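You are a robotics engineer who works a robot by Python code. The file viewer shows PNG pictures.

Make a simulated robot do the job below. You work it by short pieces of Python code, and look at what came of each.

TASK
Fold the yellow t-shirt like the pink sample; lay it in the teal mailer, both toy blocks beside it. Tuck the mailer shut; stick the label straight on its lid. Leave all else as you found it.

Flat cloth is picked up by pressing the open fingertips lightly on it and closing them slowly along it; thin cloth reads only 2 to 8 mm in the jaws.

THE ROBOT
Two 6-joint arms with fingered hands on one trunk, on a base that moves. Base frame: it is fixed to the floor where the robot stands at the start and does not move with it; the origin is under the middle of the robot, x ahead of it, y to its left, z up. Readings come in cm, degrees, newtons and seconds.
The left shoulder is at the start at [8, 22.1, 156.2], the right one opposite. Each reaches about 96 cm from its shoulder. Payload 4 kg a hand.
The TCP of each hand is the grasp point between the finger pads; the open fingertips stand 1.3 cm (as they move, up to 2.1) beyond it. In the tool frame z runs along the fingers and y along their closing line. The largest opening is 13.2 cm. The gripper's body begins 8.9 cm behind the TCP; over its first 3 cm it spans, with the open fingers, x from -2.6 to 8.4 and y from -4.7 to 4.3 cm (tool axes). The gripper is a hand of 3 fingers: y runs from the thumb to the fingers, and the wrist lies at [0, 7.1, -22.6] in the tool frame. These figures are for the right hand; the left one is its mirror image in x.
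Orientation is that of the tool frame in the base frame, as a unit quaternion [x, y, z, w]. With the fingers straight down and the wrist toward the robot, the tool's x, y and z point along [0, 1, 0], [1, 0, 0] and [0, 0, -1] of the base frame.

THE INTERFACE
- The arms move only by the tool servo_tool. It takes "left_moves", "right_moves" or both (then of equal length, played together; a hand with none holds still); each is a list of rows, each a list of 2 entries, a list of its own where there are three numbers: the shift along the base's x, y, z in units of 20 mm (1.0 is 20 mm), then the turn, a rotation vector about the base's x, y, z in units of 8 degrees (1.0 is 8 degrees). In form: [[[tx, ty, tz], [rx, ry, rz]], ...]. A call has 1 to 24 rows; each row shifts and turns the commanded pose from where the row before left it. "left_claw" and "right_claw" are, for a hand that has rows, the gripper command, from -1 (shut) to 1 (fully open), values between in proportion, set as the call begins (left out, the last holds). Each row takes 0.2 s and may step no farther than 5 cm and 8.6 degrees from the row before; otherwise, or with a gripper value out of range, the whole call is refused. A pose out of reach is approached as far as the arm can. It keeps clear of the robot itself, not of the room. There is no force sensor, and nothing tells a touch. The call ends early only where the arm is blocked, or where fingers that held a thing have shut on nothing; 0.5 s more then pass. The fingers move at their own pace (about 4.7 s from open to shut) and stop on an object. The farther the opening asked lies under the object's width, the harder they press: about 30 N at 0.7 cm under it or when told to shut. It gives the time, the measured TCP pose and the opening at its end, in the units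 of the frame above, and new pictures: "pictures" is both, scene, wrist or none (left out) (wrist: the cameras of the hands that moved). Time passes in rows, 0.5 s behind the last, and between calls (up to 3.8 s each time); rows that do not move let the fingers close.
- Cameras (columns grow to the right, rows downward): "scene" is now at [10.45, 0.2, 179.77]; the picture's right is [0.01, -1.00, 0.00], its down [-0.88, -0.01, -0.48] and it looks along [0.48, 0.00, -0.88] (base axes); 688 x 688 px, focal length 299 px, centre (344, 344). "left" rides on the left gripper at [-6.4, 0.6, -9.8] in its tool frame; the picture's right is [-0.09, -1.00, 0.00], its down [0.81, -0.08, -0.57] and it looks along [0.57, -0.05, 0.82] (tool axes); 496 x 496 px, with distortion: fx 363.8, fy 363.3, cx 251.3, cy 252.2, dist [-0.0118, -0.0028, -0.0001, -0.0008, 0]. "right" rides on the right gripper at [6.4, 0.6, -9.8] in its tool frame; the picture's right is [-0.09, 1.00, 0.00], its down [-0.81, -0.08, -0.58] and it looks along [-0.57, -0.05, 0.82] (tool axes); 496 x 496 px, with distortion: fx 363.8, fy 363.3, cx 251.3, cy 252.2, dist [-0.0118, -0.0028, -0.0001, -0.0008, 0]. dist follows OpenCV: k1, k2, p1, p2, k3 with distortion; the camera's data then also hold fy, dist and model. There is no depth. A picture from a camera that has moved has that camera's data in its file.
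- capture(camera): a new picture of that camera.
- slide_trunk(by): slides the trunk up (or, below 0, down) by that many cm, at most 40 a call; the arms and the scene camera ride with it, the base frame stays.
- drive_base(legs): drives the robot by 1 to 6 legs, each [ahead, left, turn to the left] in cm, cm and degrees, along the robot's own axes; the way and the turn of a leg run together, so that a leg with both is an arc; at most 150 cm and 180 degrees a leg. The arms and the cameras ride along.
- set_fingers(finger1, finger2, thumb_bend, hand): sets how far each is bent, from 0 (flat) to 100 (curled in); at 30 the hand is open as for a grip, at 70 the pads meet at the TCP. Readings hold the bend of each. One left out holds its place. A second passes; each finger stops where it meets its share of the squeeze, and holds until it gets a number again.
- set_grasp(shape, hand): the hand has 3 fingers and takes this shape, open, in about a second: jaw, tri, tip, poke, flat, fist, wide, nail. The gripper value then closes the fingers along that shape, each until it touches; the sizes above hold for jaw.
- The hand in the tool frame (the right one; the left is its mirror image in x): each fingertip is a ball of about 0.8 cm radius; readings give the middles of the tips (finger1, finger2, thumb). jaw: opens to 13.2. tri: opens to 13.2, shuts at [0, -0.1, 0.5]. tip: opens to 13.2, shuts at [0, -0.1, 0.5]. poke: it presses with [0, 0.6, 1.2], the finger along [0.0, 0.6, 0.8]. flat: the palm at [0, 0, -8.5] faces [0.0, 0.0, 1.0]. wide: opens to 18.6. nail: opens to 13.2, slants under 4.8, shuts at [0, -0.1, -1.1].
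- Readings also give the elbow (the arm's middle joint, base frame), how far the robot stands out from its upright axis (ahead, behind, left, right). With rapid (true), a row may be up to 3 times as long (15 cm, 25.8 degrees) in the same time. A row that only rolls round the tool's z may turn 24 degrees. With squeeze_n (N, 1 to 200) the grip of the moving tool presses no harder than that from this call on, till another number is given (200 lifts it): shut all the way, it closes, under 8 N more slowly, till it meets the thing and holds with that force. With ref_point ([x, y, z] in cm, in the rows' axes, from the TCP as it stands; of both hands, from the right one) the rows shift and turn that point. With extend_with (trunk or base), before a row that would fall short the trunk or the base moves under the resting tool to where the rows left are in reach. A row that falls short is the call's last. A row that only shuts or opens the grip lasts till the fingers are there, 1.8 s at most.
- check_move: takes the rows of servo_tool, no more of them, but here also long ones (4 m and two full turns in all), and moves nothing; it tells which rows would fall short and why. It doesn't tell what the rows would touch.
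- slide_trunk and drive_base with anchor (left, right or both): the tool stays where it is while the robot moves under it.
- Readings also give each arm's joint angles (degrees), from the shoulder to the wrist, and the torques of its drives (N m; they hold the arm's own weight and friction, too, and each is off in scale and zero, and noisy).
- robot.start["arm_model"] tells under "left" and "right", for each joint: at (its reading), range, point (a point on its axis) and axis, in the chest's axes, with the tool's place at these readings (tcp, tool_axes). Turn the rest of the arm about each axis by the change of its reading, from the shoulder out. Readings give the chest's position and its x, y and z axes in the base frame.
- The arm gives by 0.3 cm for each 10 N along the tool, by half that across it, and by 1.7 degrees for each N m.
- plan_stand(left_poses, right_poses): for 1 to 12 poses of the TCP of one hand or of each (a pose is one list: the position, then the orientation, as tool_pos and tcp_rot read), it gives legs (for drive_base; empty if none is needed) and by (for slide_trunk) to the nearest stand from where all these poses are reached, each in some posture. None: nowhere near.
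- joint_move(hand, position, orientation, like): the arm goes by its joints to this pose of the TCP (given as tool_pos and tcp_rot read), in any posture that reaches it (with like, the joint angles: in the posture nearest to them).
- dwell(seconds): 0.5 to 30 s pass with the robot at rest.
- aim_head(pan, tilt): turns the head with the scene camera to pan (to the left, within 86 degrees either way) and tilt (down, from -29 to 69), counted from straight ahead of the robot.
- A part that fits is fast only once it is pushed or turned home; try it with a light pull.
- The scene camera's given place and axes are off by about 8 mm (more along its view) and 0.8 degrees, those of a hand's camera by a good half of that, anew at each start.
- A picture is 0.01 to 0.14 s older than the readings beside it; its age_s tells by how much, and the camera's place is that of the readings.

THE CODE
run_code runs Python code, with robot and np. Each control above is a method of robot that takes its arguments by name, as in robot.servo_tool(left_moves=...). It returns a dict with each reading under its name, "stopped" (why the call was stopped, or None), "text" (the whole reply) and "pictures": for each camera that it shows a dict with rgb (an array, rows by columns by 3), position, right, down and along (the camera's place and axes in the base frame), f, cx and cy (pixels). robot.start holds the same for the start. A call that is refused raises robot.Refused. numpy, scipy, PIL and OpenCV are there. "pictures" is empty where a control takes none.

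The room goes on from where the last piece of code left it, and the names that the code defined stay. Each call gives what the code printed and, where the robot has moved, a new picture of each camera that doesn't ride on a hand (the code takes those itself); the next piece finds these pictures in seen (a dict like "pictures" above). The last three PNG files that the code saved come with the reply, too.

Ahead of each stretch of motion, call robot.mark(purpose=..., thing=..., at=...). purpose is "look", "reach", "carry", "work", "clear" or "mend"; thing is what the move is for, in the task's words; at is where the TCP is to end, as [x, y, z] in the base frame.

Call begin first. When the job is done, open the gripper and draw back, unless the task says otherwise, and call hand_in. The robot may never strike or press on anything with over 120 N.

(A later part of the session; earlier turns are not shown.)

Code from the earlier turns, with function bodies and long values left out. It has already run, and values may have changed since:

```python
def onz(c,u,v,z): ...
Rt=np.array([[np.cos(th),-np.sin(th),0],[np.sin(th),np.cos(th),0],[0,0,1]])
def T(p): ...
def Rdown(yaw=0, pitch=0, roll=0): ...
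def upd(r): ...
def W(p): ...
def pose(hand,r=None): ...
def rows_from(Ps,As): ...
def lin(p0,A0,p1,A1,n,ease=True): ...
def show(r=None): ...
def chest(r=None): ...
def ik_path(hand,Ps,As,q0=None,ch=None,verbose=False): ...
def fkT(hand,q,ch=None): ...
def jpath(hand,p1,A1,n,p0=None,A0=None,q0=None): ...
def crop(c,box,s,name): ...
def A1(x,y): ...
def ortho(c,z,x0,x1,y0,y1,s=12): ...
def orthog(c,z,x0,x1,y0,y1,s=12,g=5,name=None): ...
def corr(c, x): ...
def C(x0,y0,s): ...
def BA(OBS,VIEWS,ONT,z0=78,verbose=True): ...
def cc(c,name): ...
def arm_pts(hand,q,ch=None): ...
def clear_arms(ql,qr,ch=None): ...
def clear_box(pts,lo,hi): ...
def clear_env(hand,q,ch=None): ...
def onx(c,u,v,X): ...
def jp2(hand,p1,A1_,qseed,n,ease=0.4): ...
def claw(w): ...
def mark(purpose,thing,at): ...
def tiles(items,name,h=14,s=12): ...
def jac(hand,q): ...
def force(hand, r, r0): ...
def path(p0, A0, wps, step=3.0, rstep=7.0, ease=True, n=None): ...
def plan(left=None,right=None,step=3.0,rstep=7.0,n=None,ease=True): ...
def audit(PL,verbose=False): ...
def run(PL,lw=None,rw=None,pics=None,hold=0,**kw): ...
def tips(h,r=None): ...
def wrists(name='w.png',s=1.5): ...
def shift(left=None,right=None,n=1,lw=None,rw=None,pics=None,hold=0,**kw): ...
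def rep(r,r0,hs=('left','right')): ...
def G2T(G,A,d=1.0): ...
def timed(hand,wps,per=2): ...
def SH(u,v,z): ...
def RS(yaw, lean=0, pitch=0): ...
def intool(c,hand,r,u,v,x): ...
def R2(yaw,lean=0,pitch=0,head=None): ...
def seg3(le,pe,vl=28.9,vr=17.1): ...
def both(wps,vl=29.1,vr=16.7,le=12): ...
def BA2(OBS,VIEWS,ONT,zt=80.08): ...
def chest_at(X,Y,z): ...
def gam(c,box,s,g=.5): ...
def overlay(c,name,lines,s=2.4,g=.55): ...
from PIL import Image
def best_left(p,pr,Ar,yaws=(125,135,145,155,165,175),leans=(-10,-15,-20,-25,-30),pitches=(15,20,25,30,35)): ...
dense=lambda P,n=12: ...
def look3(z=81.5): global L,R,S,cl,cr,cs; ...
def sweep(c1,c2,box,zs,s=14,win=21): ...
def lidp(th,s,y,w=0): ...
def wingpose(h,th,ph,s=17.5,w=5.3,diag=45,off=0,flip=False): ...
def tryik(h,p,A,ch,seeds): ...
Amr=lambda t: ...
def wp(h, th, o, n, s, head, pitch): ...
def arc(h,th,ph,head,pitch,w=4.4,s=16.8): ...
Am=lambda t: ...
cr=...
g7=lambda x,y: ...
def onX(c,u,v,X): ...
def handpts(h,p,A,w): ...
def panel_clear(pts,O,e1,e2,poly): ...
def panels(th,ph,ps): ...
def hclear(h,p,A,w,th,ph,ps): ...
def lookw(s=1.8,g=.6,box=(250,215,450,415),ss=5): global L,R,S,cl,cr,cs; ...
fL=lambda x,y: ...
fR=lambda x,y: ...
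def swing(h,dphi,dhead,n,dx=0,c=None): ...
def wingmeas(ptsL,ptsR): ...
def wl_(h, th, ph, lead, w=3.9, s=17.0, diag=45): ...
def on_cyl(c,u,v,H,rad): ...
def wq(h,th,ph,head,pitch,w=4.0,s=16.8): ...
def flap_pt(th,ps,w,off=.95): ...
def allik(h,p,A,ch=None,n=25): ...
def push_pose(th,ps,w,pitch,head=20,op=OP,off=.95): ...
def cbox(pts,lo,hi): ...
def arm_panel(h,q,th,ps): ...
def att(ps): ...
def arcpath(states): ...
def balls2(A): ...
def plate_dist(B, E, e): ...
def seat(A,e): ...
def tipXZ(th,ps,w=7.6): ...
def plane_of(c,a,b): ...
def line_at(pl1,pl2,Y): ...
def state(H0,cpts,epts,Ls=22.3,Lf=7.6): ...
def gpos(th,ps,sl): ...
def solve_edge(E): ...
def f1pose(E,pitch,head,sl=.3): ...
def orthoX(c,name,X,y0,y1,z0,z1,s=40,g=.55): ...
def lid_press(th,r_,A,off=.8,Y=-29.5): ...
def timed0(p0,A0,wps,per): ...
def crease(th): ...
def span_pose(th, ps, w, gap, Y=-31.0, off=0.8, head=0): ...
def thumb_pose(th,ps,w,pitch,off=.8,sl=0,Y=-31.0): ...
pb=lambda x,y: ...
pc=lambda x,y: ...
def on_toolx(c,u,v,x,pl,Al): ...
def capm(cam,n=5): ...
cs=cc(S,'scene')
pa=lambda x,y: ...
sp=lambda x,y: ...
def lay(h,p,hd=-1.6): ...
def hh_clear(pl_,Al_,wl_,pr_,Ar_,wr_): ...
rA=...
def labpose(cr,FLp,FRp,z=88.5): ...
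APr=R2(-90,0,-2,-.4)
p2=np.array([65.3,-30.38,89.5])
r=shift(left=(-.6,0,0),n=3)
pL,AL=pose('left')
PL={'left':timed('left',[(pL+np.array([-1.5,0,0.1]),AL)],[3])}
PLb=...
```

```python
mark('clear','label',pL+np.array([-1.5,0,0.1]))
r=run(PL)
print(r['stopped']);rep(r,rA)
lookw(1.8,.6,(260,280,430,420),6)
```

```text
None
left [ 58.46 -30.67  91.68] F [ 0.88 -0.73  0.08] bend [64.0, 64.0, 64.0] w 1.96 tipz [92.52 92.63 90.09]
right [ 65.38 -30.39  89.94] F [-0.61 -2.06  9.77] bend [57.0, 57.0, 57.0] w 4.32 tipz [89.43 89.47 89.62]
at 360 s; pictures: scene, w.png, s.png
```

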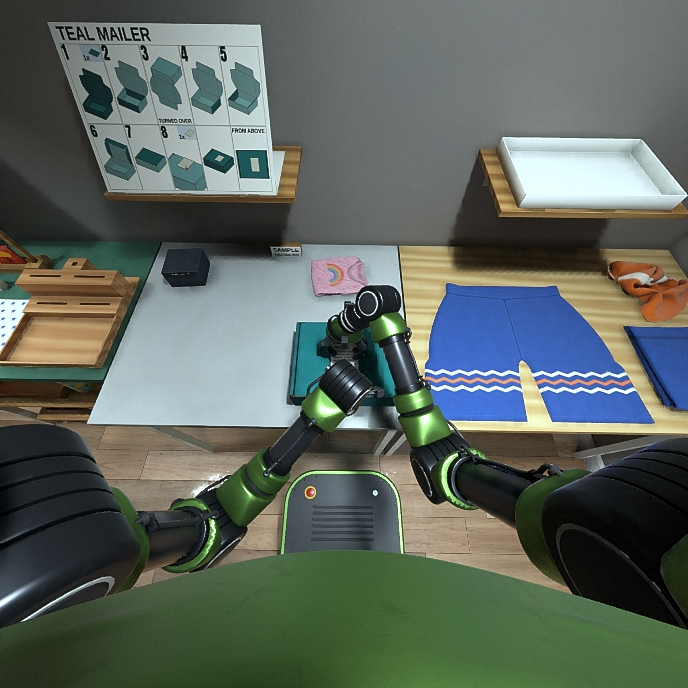

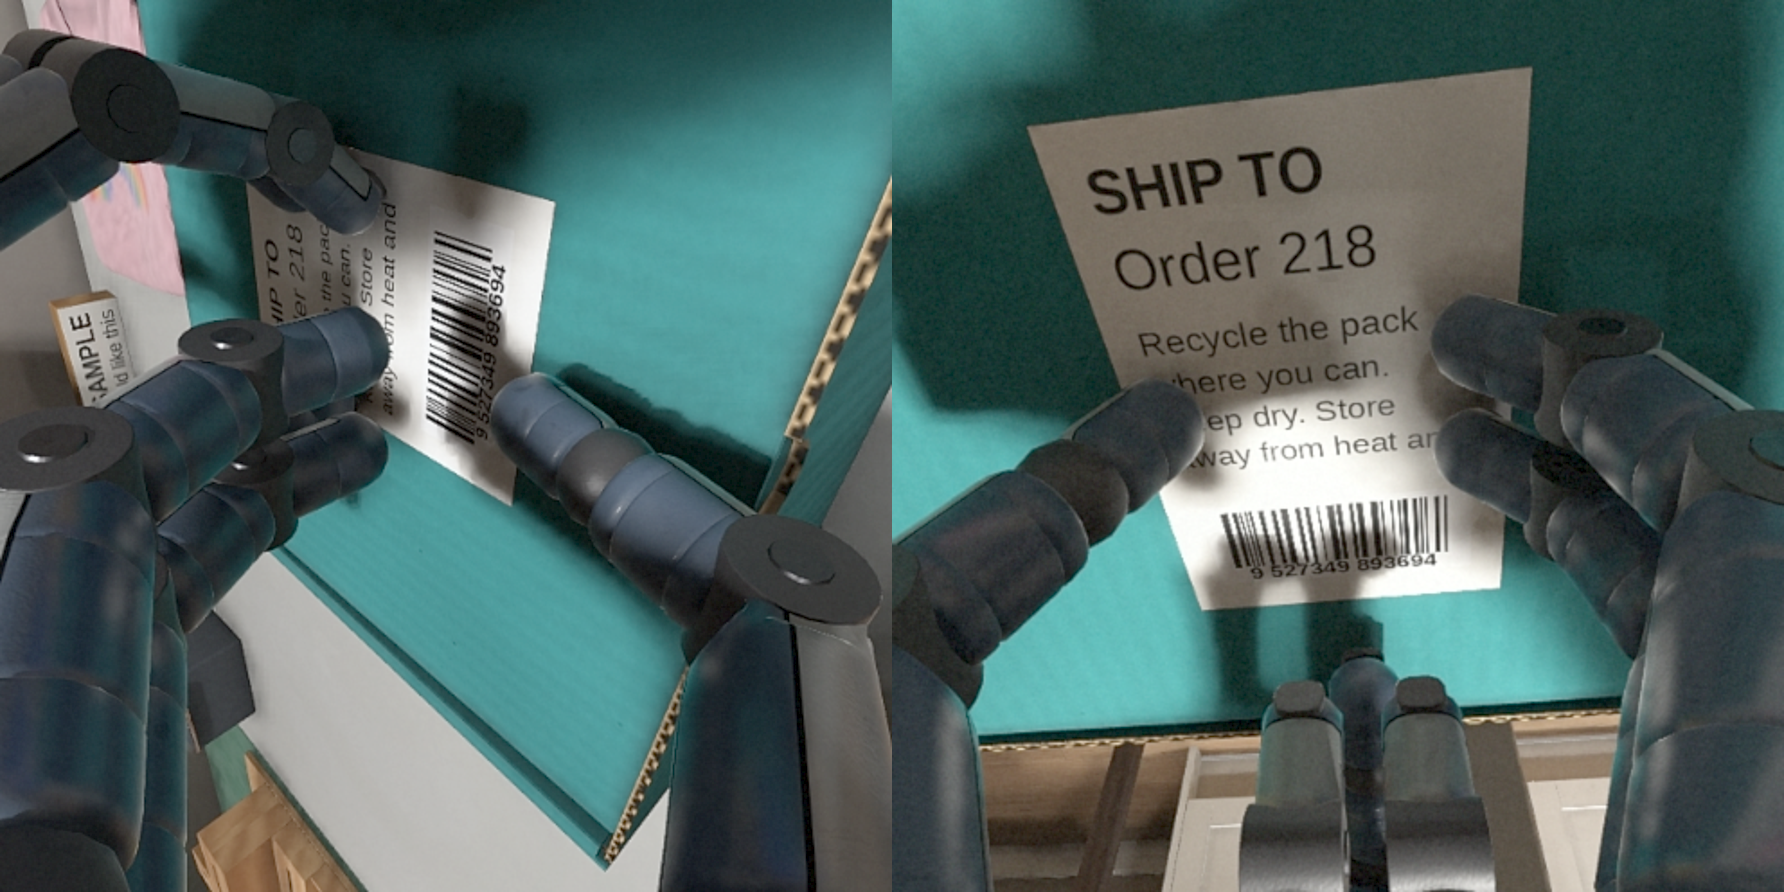

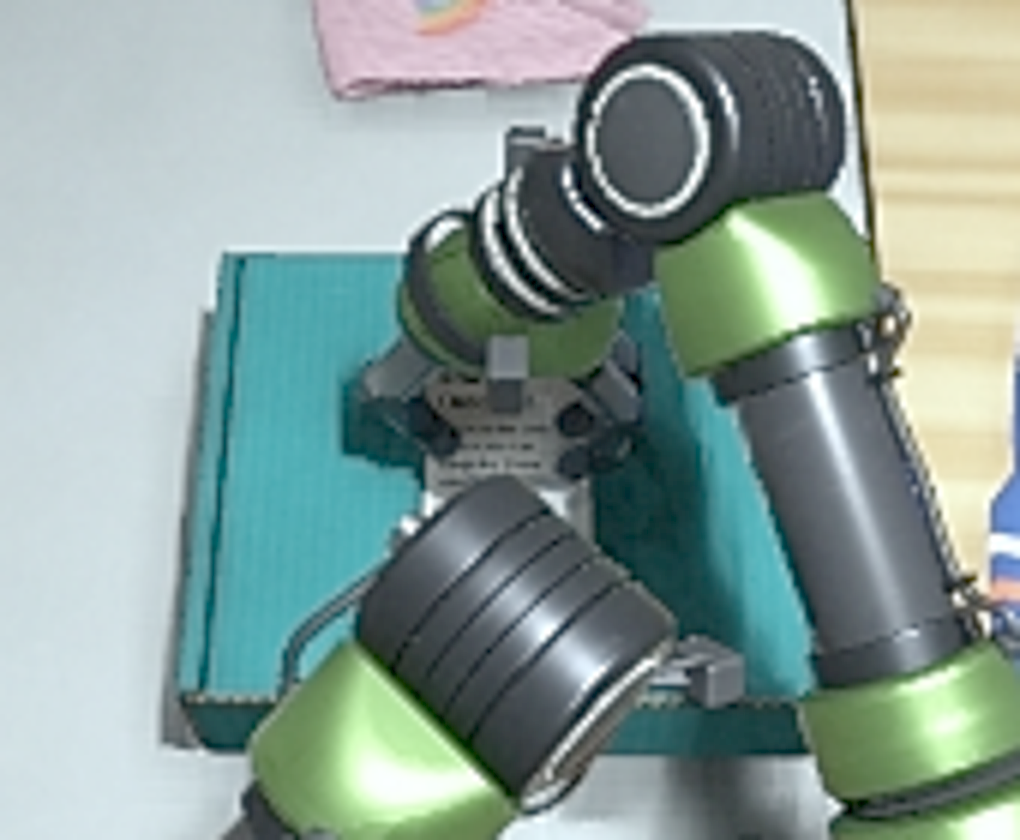

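```python
p3=np.array([60.8,-30.42,89.55])
PL={'left':timed('left',[((57.6,-29.6,93.8),R2(0,0,50,-1)),((57.0,-23,97),R2(0,0,57,0)),((63,-4,99),R2(0,0,62,0))],[2,3,9]),
    'right':timed0(p2,APr,[(p2,APr),((65.0,-30.38,90.9),APr),((61.0,-30.42,90.9),APr),(p3,APr)],[5,3,3,3])}
print(robot.check_move(left_moves=rows_from(*PL['left']),right_moves=rows_from(*PL['right']))['text'][:400])
Q=audit(PL)
print([round(clear_arms(a,b),1) for a,b in zip(Q['left'],Q['right'])])
print(np.array(PL['right'][0]).round(2))
for z in (88.65,):
    c=[T(onz(cr,*fR(*p),z)) for p in [(1028,127),(1532,67),(1500,588),(1202,610)]]
    print(np.array(c).round(2))
```

```text
every row is in reach
left fingertips at the last pose, as now bent (base frame): [[60.3, 23.0, 100.3], [59.3, 25.2, 100.3], [58.1, 23.3, 97.1]]
right fingertips at the last pose, as now bent (base frame): [[70.3, -3.3, 89.1], [68.1, -4.4, 89.1], [66.7, 1.5, 89.3]]
left n 14 ikerr 0.0 qend [ 11. -23.   0. 139.   4. -94. -10.] maxdq 7.0 env {'shelf': 32.7, 'stand': 39.8, 'table': 9.8, 'boxall': 1.5}
right n 14 ikerr 0.0 qend [-22.   3.   0. 108.  37. -94. 122.] maxdq 3.0 env {'shelf': 26.3, 'stand': 53.8, 'table': 7.6, 'boxall': -0.7}
arms 3.0
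[np.float64(3.0), np.float64(3.2), np.float64(3.1), np.float64(3.8), np.float64(5.1), np.float64(6.2), np.float64(7.3), np.float64(8.5), np.float64(9.8), np.float64(10.9), np.float64(10.3), np.float64(10.7), np.float64(11.8), np.float64(13.2), np.float64(14.7)]
[[ 65.3  -30.38  89.5 ]
 [ 65.3  -30.38  89.5 ]
 [ 65.3  -30.38  89.5 ]
 [ 65.3  -30.38  89.5 ]
 [ 65.3  -30.38  89.5 ]
 [ 65.3  -30.38  89.5 ]
 [ 65.26 -30.38  89.86]
 [ 65.16 -30.38  90.54]
 [ 65.   -30.38  90.9 ]
 [ 63.91 -30.39  90.9 ]
 [ 62.05 -30.41  90.9 ]
 [ 61.   -30.42  90.9 ]
 [ 60.89 -30.42  90.7 ]
 [ 60.82 -30.42  90.2 ]
 [ 60.8  -30.42  89.55]]
[[ 70.41 -26.68  88.65]
 [ 70.44 -34.14  88.65]
 [ 59.49 -34.09  88.65]
 [ 59.5  -26.78  88.65]]
at 360 s; pictures: scene
```

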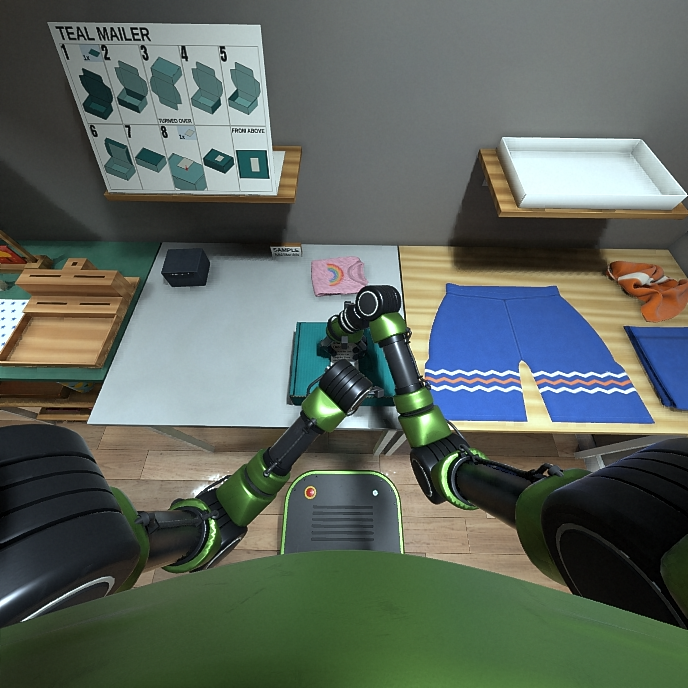

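```python
p3=np.array([61.15,-30.42,89.55])
PL={'left':timed('left',[((57.6,-29.6,93.8),R2(0,0,50,-1)),((57.0,-23,97),R2(0,0,57,0)),((63,-4,99),R2(0,0,62,0))],[2,3,9]),
    'right':timed0(p2,APr,[(p2,APr),((65.15,-30.38,90.9),APr),((61.25,-30.42,90.9),APr),(p3,APr)],[5,3,3,3])}
assert robot.check_move(left_moves=rows_from(*PL['left']),right_moves=rows_from(*PL['right']))['text'].startswith('every row')
mark('work','label',p3)
r=run(PL,lw=13.2,hold=3)
print(r['stopped']);rep(r,rA)
lookw(1.8,.6,(260,280,430,420),6)
```

```text
None
left [63.03 -3.9  98.98] F [ 7.16  0.82 -2.72] bend [30.0, 30.0, 29.0] w 13.12 tipz [105.22 105.24  92.17]
right [ 61.23 -30.33  89.86] F [ 0.88 -0.79  9.56] bend [57.0, 57.0, 57.0] w 4.24 tipz [89.34 89.38 89.47]
at 364 s; pictures: scene, w.png, s.png
```

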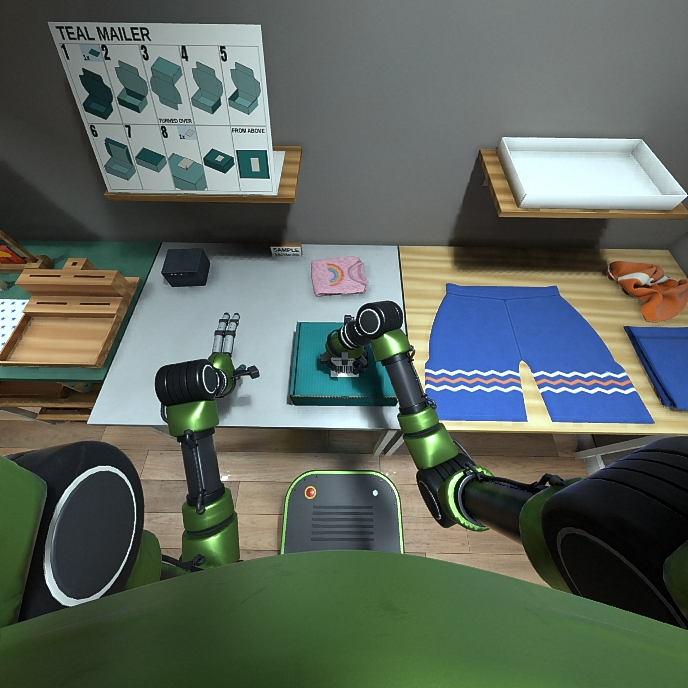

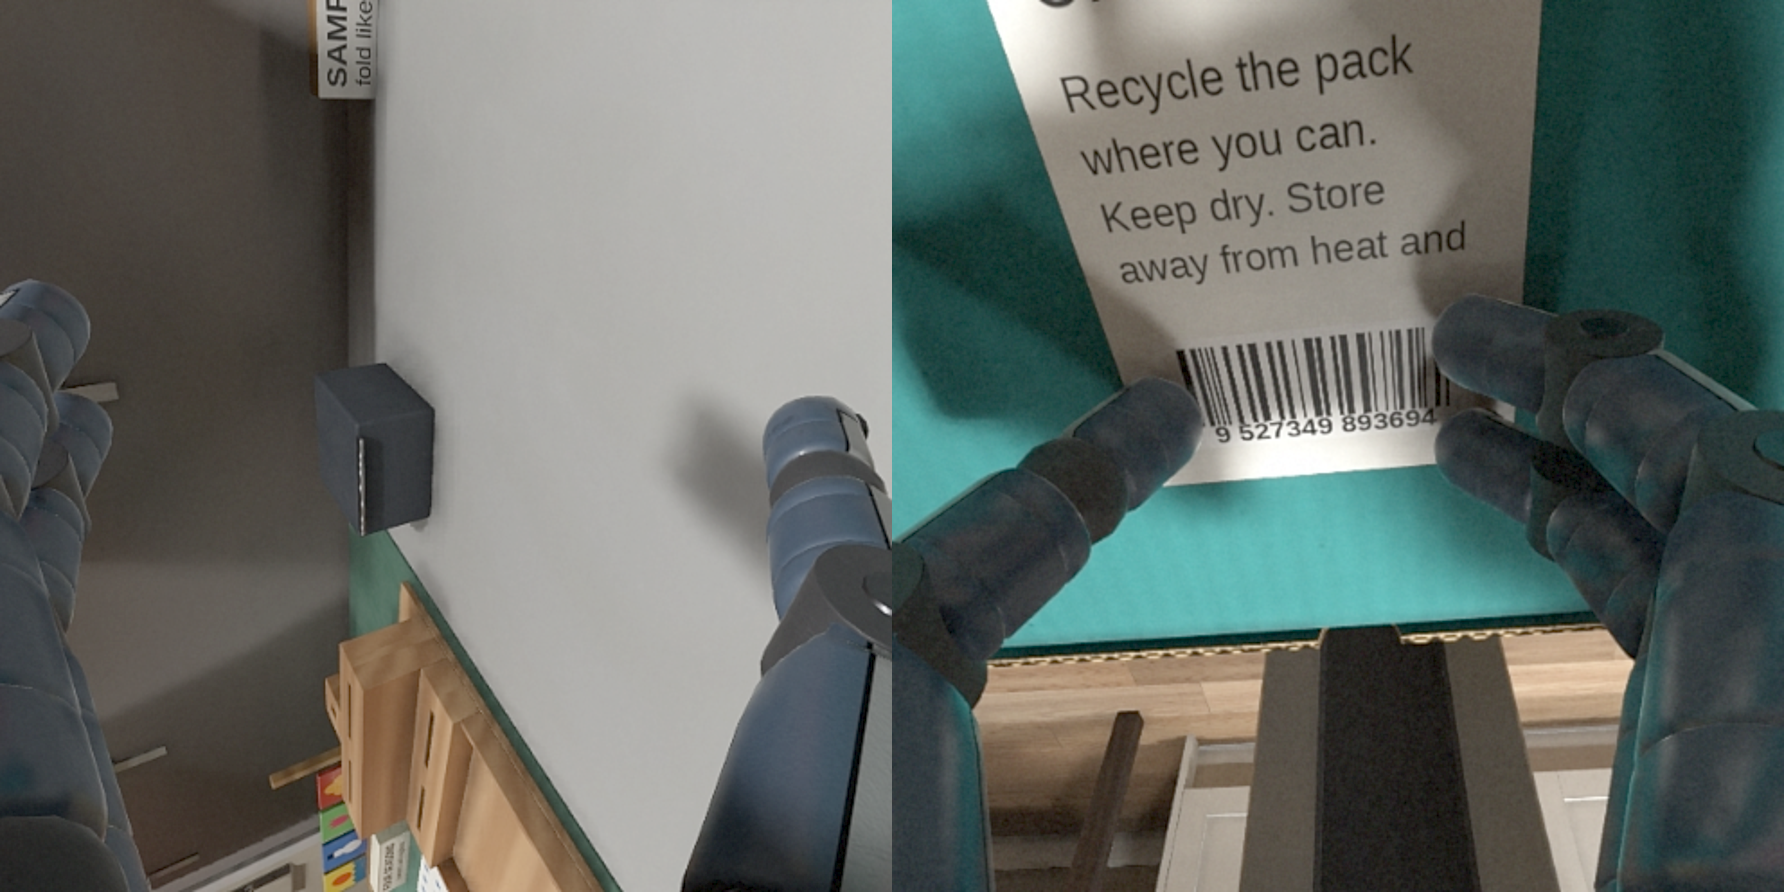

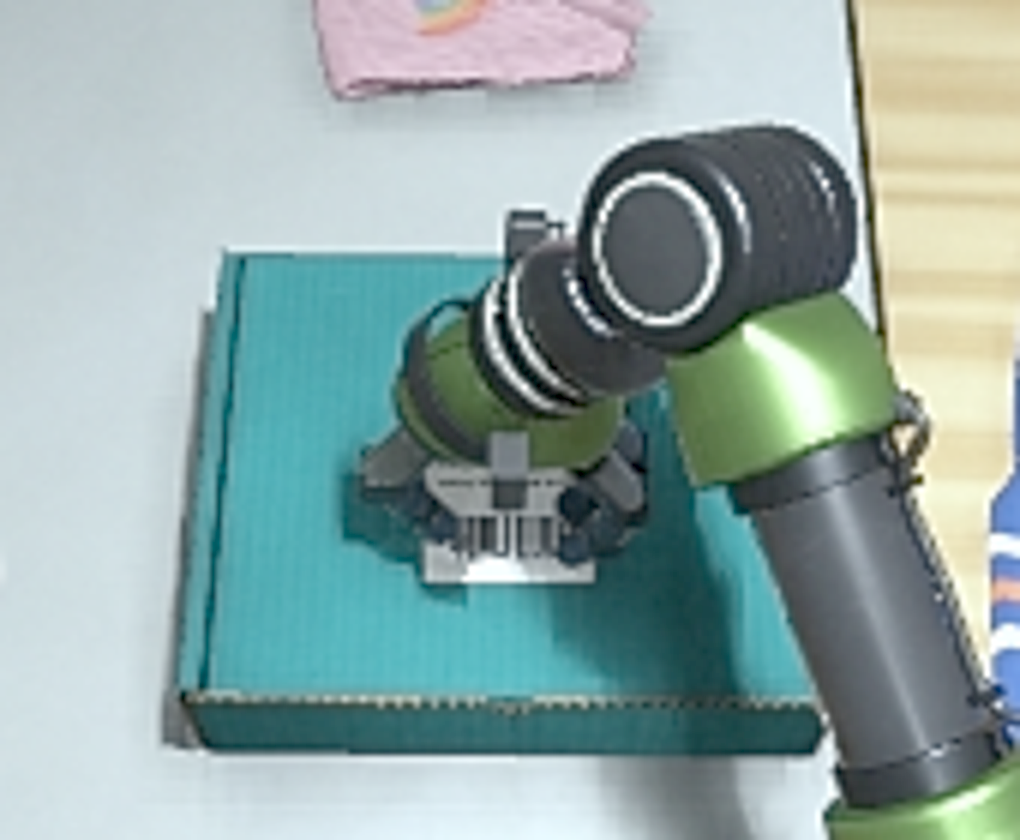

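```python
p4=np.array([68.55,-30.40,89.47])
PL={'right':timed0(p3,APr,[((61.4,-30.42,91.0),APr),((68.4,-30.40,91.0),APr),(p4,APr)],[2,3,3])}
assert robot.check_move(right_moves=rows_from(*PL['right']))['text'].startswith('every row')
print(np.array(PL['right'][0]).round(2))
mark('work','label',p4)
r=run(PL,hold=1)
print(r['stopped']);rep(r,rA,('right',))
lookw(1.8,.6,(260,280,430,420),6)
```

```text
[[ 61.15 -30.42  89.55]
 [ 61.22 -30.42  90.53]
 [ 61.4  -30.42  91.  ]
 [ 63.29 -30.41  91.  ]
 [ 66.59 -30.41  91.  ]
 [ 68.4  -30.4   91.  ]
 [ 68.48 -30.4   90.77]
 [ 68.53 -30.4   90.21]
 [ 68.55 -30.4   89.47]]
None
right [ 68.59 -30.34  90.01] F [-0.36 -1.98 11.98] bend [57.0, 57.0, 57.0] w 4.24 tipz [89.5  89.53 89.62]
at 366 s; pictures: scene, w.png, s.png
```

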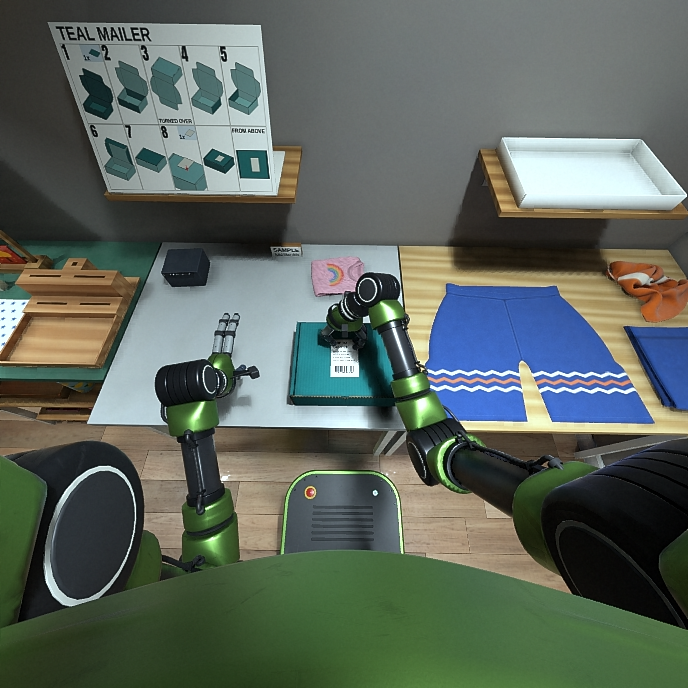

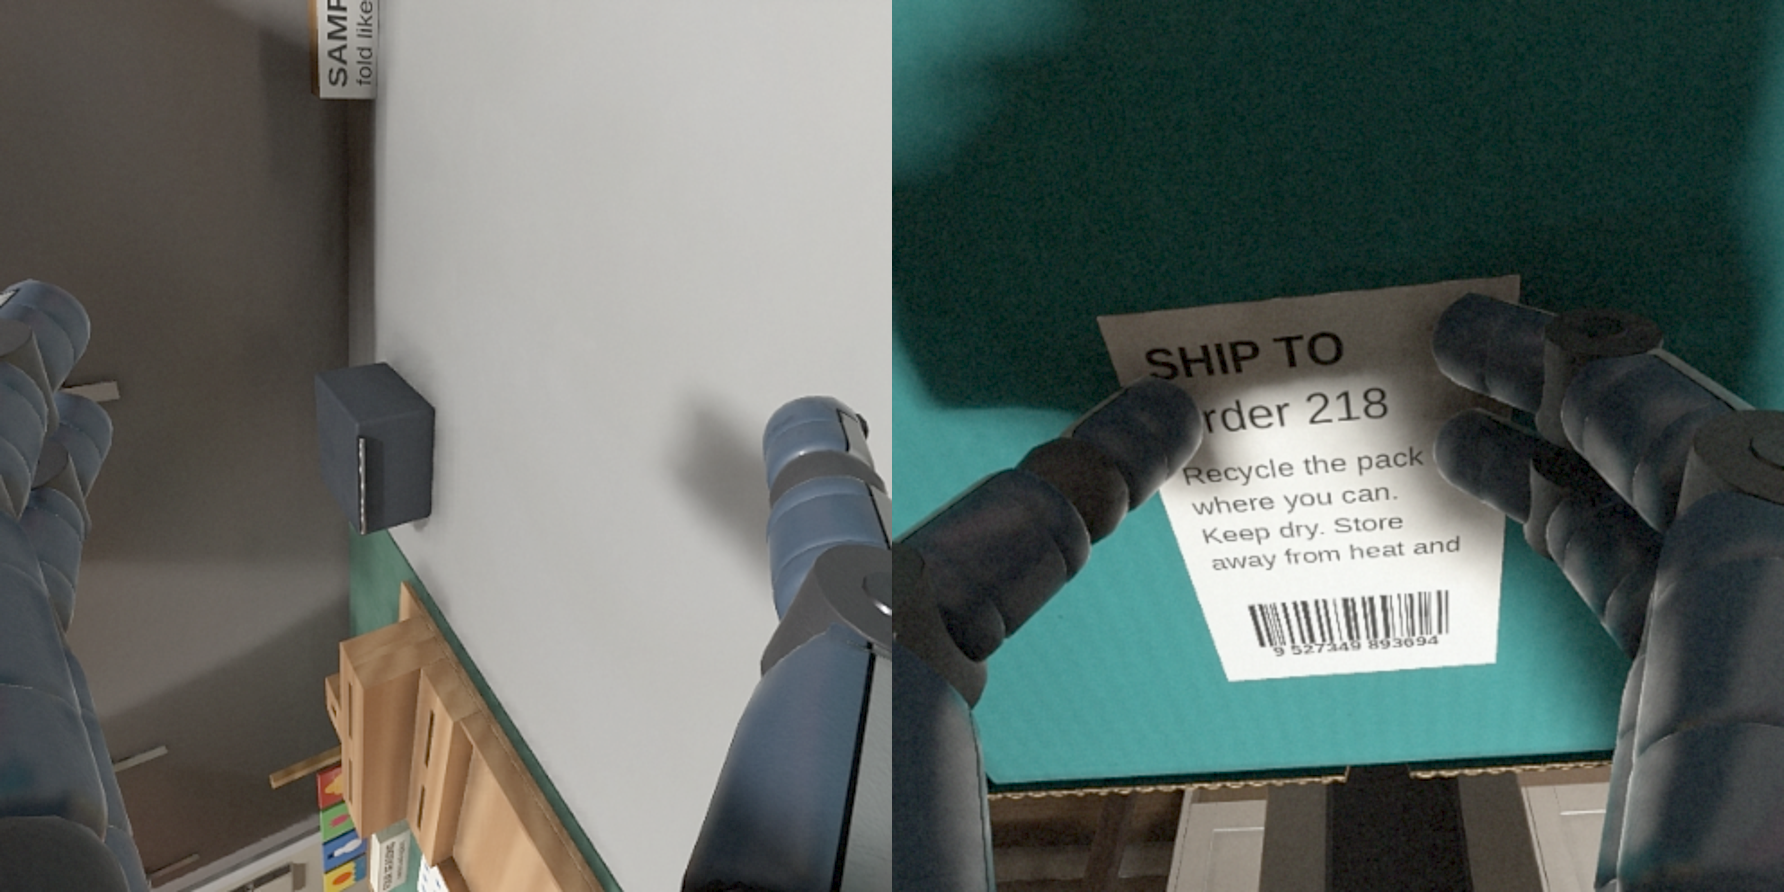

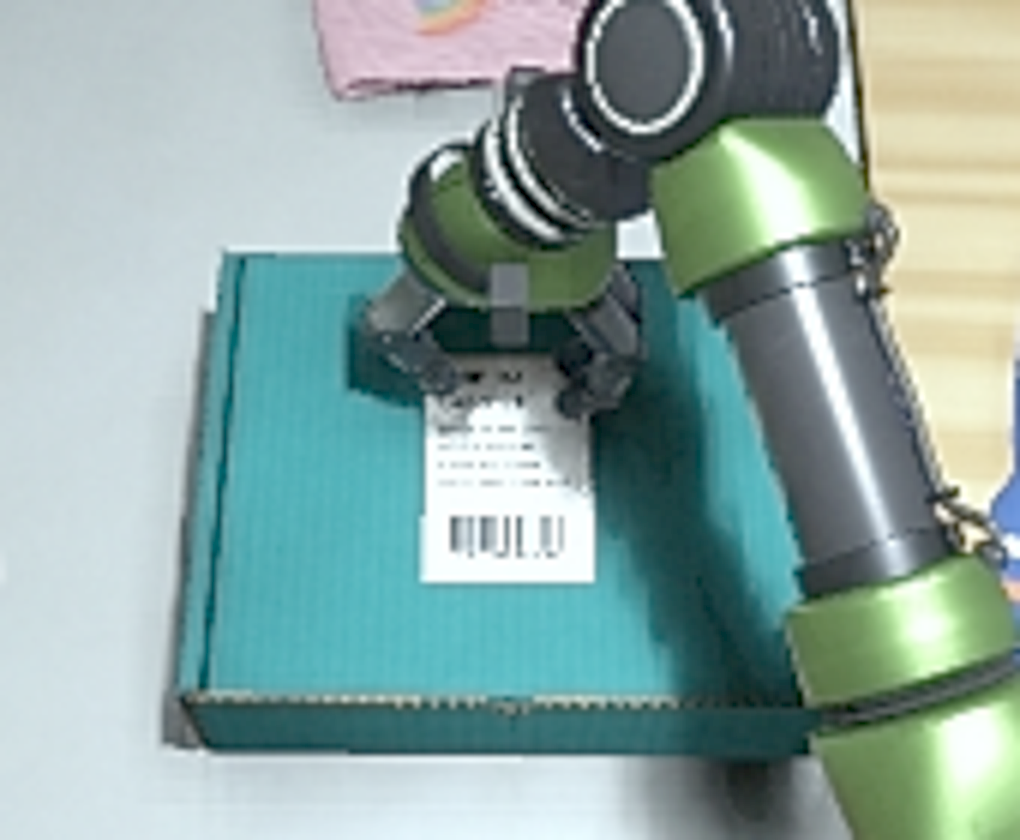

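```python
best=None
for pe,Ae in [((68,-52,102),R2(-75,0,18,0)),((68,-52,102),R2(-80,0,12,0)),((70.5,-50,103),R2(-90,0,8,0)),((70.5,-37,103),R2(-90,0,8,0))]:
    PL={'right':timed0(p4,APr,[((68.55,-30.45,93.0),APr),((68.6,-34.5,99.0),R2(-88,0,3,0)),(pe,Ae)],[2,3,6])}
    t=robot.check_move(right_moves=rows_from(*PL['right']))['text']
    print(pe,t[:120])
    if t.startswith('every row'):
        audit(PL);best=(pe,PL);break
print(np.array(best[1]['right'][0]).round(1))
```

```text
(68, -52, 102) right hand would fall short: row 9, 10, 11 (row 9: joint 5 at its end (1 is at the shoulder); short by 2.2 cm and 2.0 de
(68, -52, 102) right hand would fall short: row 9, 10, 11 (row 9: joint 5 at its end (1 is at the shoulder); short by 2.7 cm and 2.0 de
(70.5, -50, 103) right hand would fall short: row 10, 11 (row 10: joint 5 at its end (1 is at the shoulder); short by 3.0 cm and 1.0 degr
(70.5, -37, 103) every row is in reach
right fingertips at the last pose, as now bent (base frame): [[82.0, -5.0, 102.7], [79.8, -6.1, 10
right n 11 ikerr 0.0 qend [ -11.   17.    0.  114.   40. -109.  119.] maxdq 4.0 env {'shelf': 22.7, 'stand': 52.1, 'table': 7.6, 'boxall': -0.7}
arms 18.5
[[ 68.6 -30.4  89.5]
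 [ 68.6 -30.4  91.2]
 [ 68.6 -30.4  93. ]
 [ 68.6 -31.4  95.2]
 [ 68.6 -33.2  97.4]
 [ 68.6 -34.5  99. ]
 [ 68.7 -35.2 100. ]
 [ 68.9 -35.7 101. ]
 [ 69.2 -36.3 101.8]
 [ 69.6 -36.7 102.4]
 [ 70.  -36.9 102.9]
 [ 70.5 -37.  103. ]]
at 366 s; pictures: scene
```

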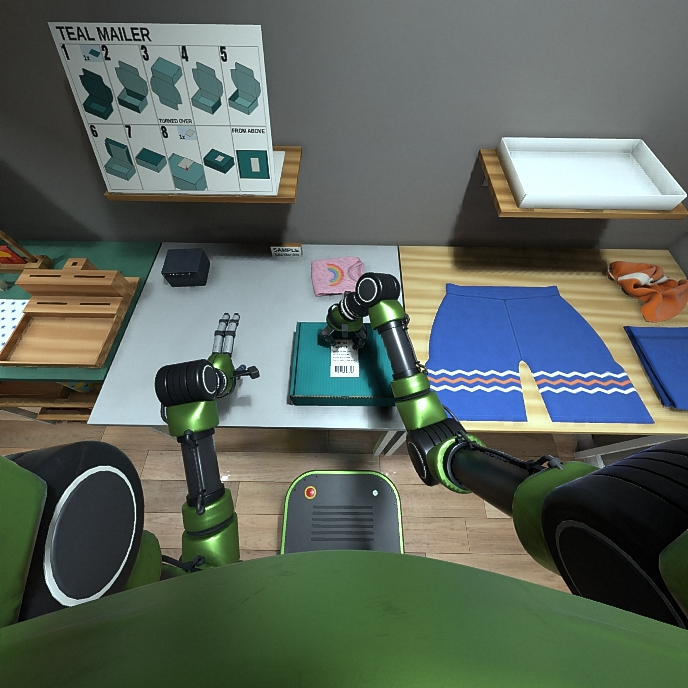

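```python
best=None
for pe,Ae,Am in [((68,-53,104),R2(-70,0,45,0),R2(-84,0,10,0)),((68,-53,104),R2(-50,0,45,0),R2(-80,0,10,0)),((70,-52,104),R2(-85,0,40,0),R2(-88,0,10,0)),((70,-50,104),R2(-60,0,35,0),R2(-82,0,10,0))]:
    PL={'right':timed0(p4,APr,[((68.55,-30.45,93.0),APr),((68.6,-34.0,99.0),Am),(pe,Ae)],[2,3,7])}
    t=robot.check_move(right_moves=rows_from(*PL['right']))['text']
    print(pe,t[:160])
    if t.startswith('every row'):
        Q=audit(PL);best=(pe,PL);print(np.array(Q['right']).round());break
```

```text
(68, -53, 104) every row is in reach
right fingertips at the last pose, as now bent (base frame): [[86.9, -19.8, 105.2], [85.8, -21.2, 103.6], [82.6, -16.1, 103.0]]
right n 12 ikerr 0.0 qend [  14.   -5.    0.  135.   45. -106.   63.] maxdq 10.0 env {'shelf': 22.7, 'stand': 52.1, 'table': 7.6, 'boxall': -0.7}
arms 18.5
[[ -19.   14.    0.   94.   38.  -94.  117.]
 [ -19.   14.    0.   96.   38.  -96.  119.]
 [ -19.   15.    0.   99.   39.  -98.  121.]
 [ -19.   14.    0.  104.   38. -100.  119.]
 [ -17.   13.    0.  109.   38. -103.  117.]
 [ -16.   12.    0.  113.   38. -105.  113.]
 [ -14.   10.    0.  118.   37. -105.  109.]
 [ -12.    8.    0.  122.   37. -106.  103.]
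 [  -9.    5.    0.  126.   37. -106.   97.]
 [  -5.    3.    0.  130.   38. -106.   90.]
 [   0.   -0.    0.  133.   39. -106.   82.]
 [   7.   -3.    0.  134.   42. -106.   73.]
 [  14.   -5.    0.  135.   45. -106.   63.]]
at 366 s; pictures: scene
```

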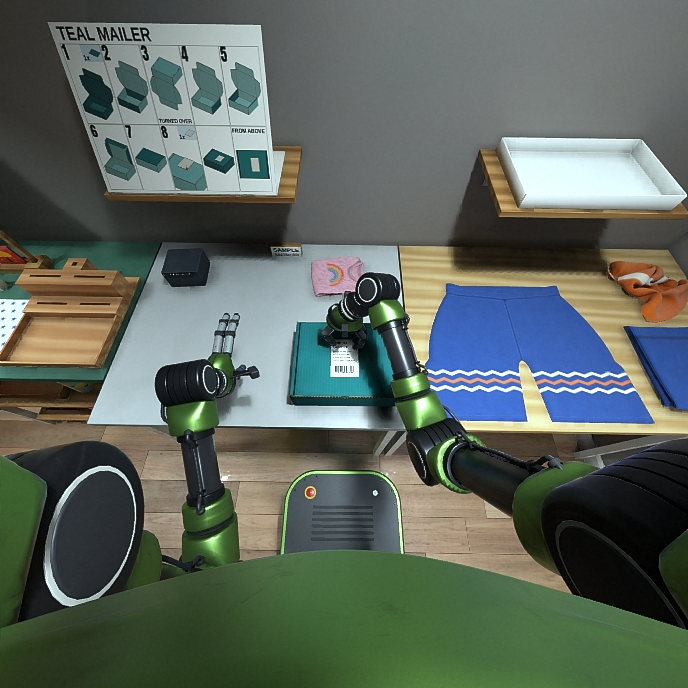

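```python
pe=(68,-52,104)
PL={'right':timed0(p4,APr,[((68.55,-30.45,93.0),APr),((68.6,-34.0,99.0),R2(-83,0,10,0)),((68.2,-48,103.5),R2(-66,0,39,0)),(pe,R2(-60,0,46,0))],[2,3,5,3])}
t=robot.check_move(right_moves=rows_from(*PL['right']))['text'];print(t[:100])
assert t.startswith('every row')
Q=audit(PL)
mark('clear','label',pe)
r=run(PL,rw=13.2)
print(r['stopped']);show()
lookw(1.8,.6,(275,305,415,420),9)
```

```text
every row is in reach
right fingertips at the last pose, as now bent (base frame): [[86.5, -18.4, 10
right n 13 ikerr 0.0 qend [  11.   -4.    0.  135.   40. -110.   56.] maxdq 10.0 env {'shelf': 22.7, 'stand': 52.1, 'table': 7.6, 'boxall': -0.7}
arms 18.5
None
t 369.1 base [ 17.42 -30.24] 25.2 chest z 140.27
left [63.04 -3.94 98.99] z [ 0.88 -0.01 -0.48] y [ 0.48 -0.    0.88] w 13.12 q [11.7, -23.2, 0.0, 139.4, 4.3, -95.1, -10.7]
right [ 68.05 -51.99 104.01] z [ 0.72  0.   -0.69] y [ 0.35 -0.87  0.36] w 13.12 q [11.7, -4.6, 0.0, 135.7, 41.0, -110.0, 55.9]
at 369 s; pictures: scene, w.png, s.png
```

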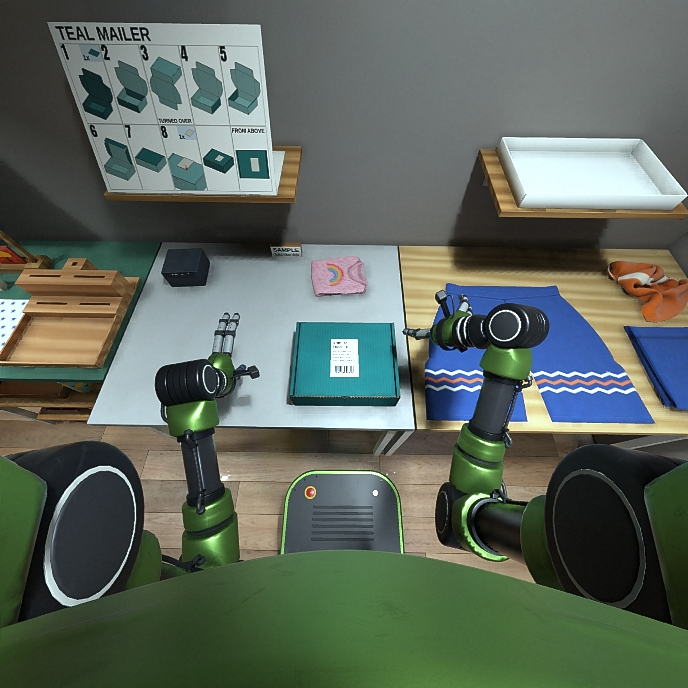

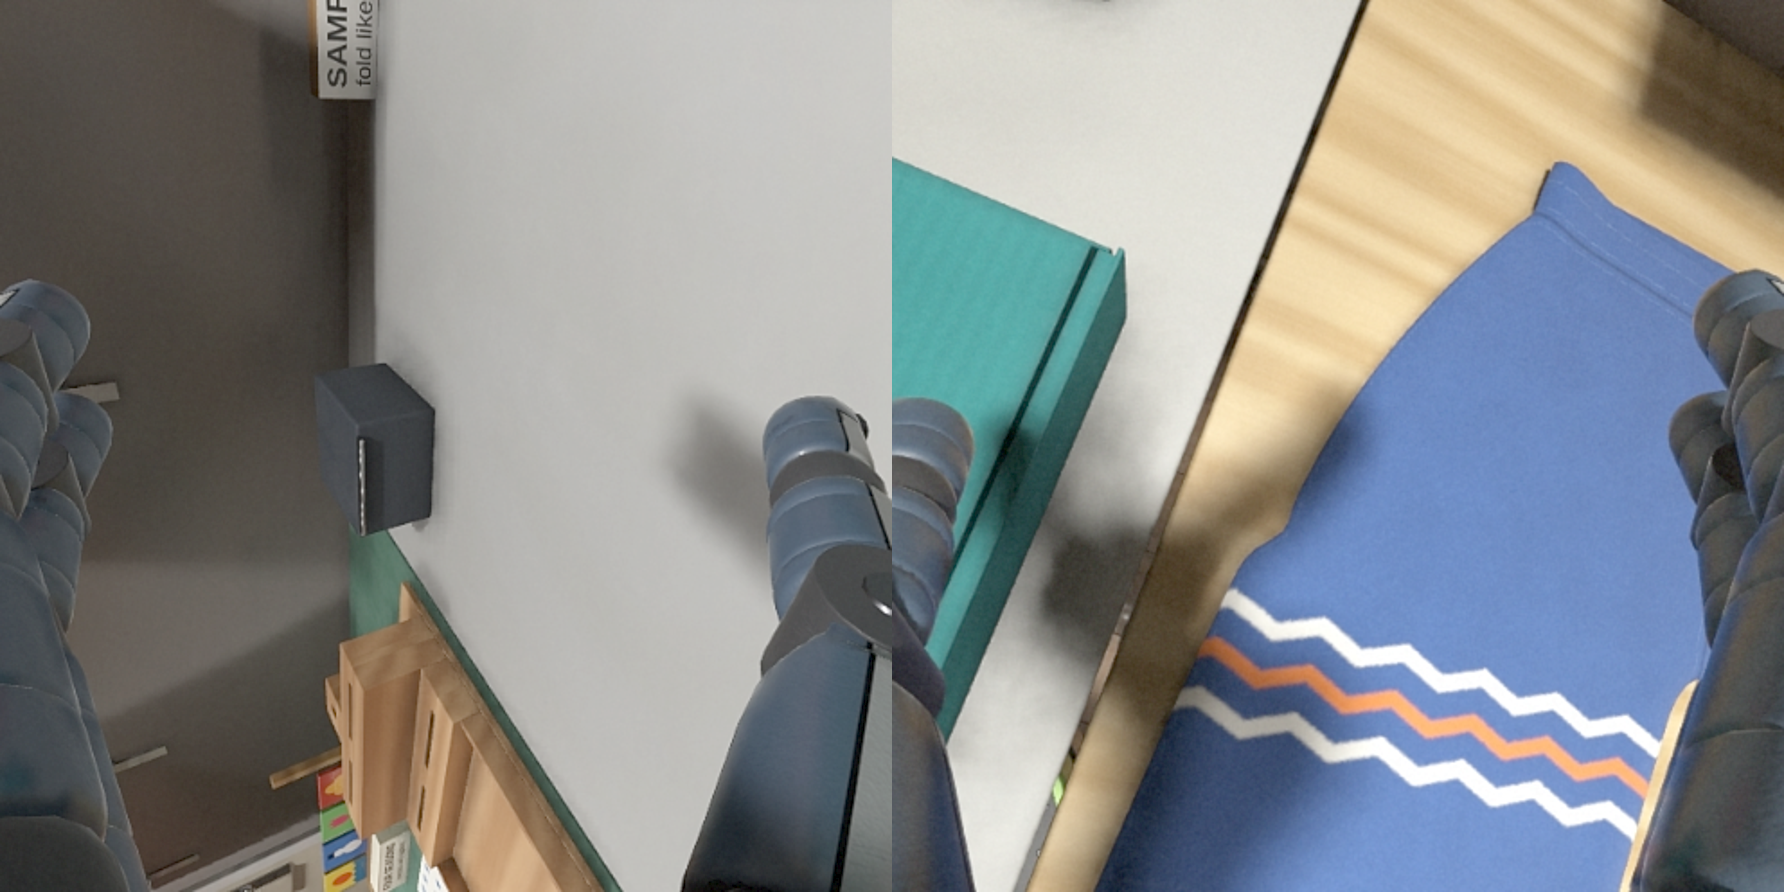

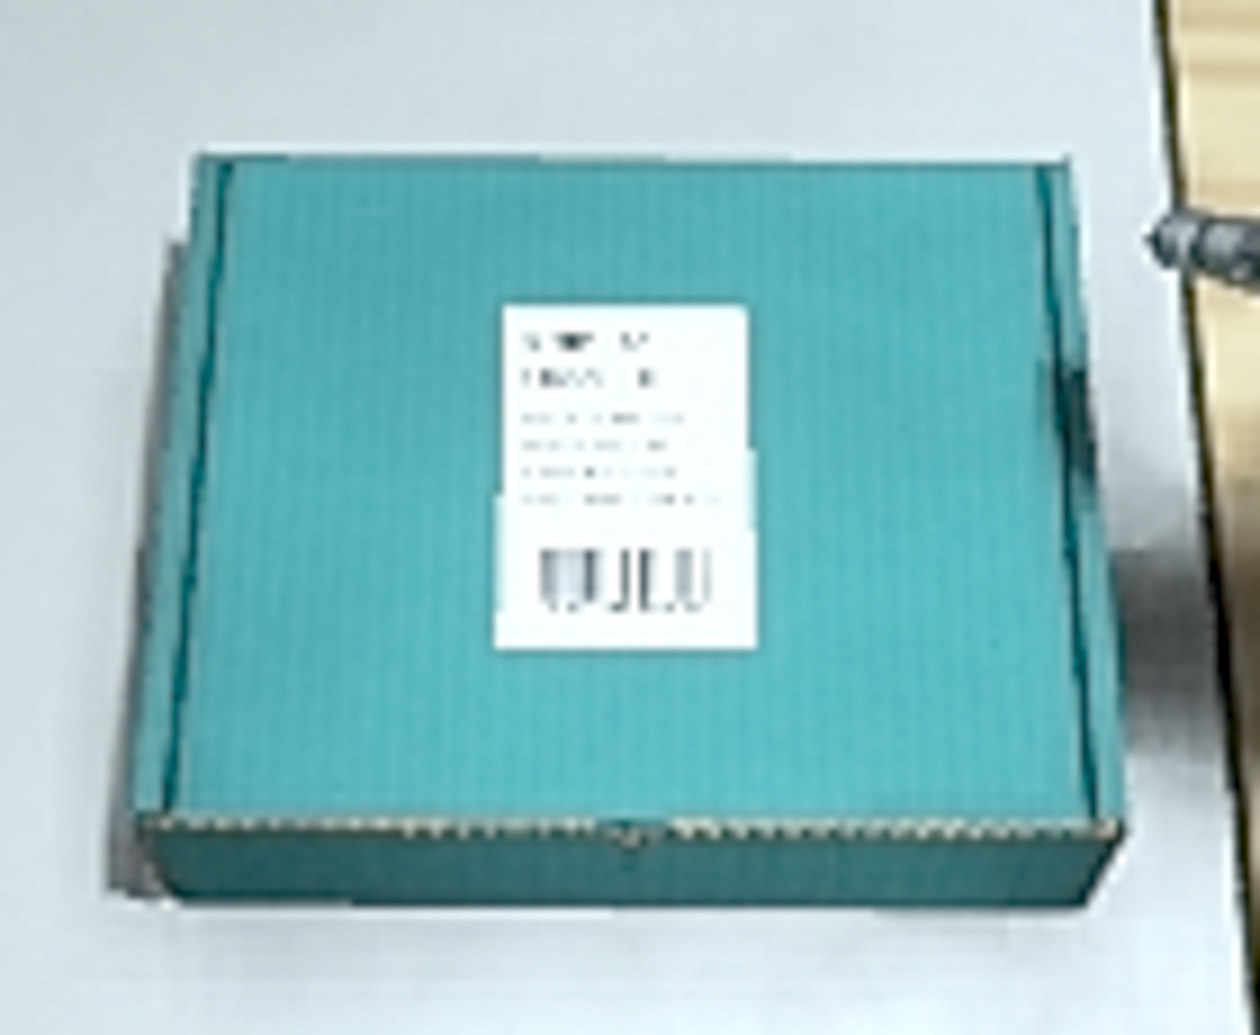

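```python
def sq(x,y,z): return T(onz(cs,275+x/9-.5+.0,305+y/9-.5,z))
bx=np.array([sq(*p,88.65) for p in [(197,156),(1068,160),(1127,829),(137,820)]])
lb=np.array([sq(*p,88.65) for p in [(503,305),(747,307),(759,649),(494,649)]])
def yaw4(c):
    a=(c[0]-c[1]+c[3]-c[2]);b=(c[0]-c[3]+c[1]-c[2])
    return np.degrees(np.arctan2(-a[0],a[1])).round(2),np.degrees(np.arctan2(b[1],b[0])).round(2)
print('box',bx.mean(0).round(2),yaw4(bx));print('label',lb.mean(0).round(2),yaw4(lb))
s0=robot.start['pictures']['scene']
print({k:v for k,v in s0.items() if k!='rgb'})
# warp start picture into the present view on the table plane
import cv2
def proj0(P,c):
    d=np.array(P)-np.array(c['position']);z=d@np.array(c['along'])
    return c['cx']+c['f']*(d@np.array(c['right']))/z, c['cy']+c['f']*(d@np.array(c['down']))/z
Xs=np.arange(125,40,-.15);Ys=np.arange(60,-140,-.15)
G=np.stack(np.meshgrid(Xs,Ys,indexing='ij'),-1);G=np.concatenate([G,np.full(G.shape[:2]+(1,),80.3)],-1)@Rt.T
now=robot.capture(camera='scene')['pictures']['scene']
out=[]
for c in (s0,now):
    u,v=proj0(G,c);out.append(cv2.remap(np.array(c['rgb']),u.astype('f4'),v.astype('f4'),cv2.INTER_CUBIC))
Image.fromarray(np.vstack(out)).save('cmp.png')
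Image.fromarray(np.hstack([s0['rgb'],now['rgb']])).save('both.png')
```

```text
box [ 64.51 -30.63  88.65] (np.float64(-0.14), np.float64(0.13))
label [ 64.44 -30.44  88.65] (np.float64(0.02), np.float64(0.48))
{'position': array([ 10.45,   0.2 , 179.77]), 'right': array([ 0.01, -1.  ,  0.  ]), 'down': array([-0.88, -0.01, -0.48]), 'along': array([ 0.48,  0.  , -0.88]), 'f': 298.9, 'cx': 344.0, 'cy': 344.0, 'age_s': 0.065}
at 369 s; pictures: cmp.png, both.png
```

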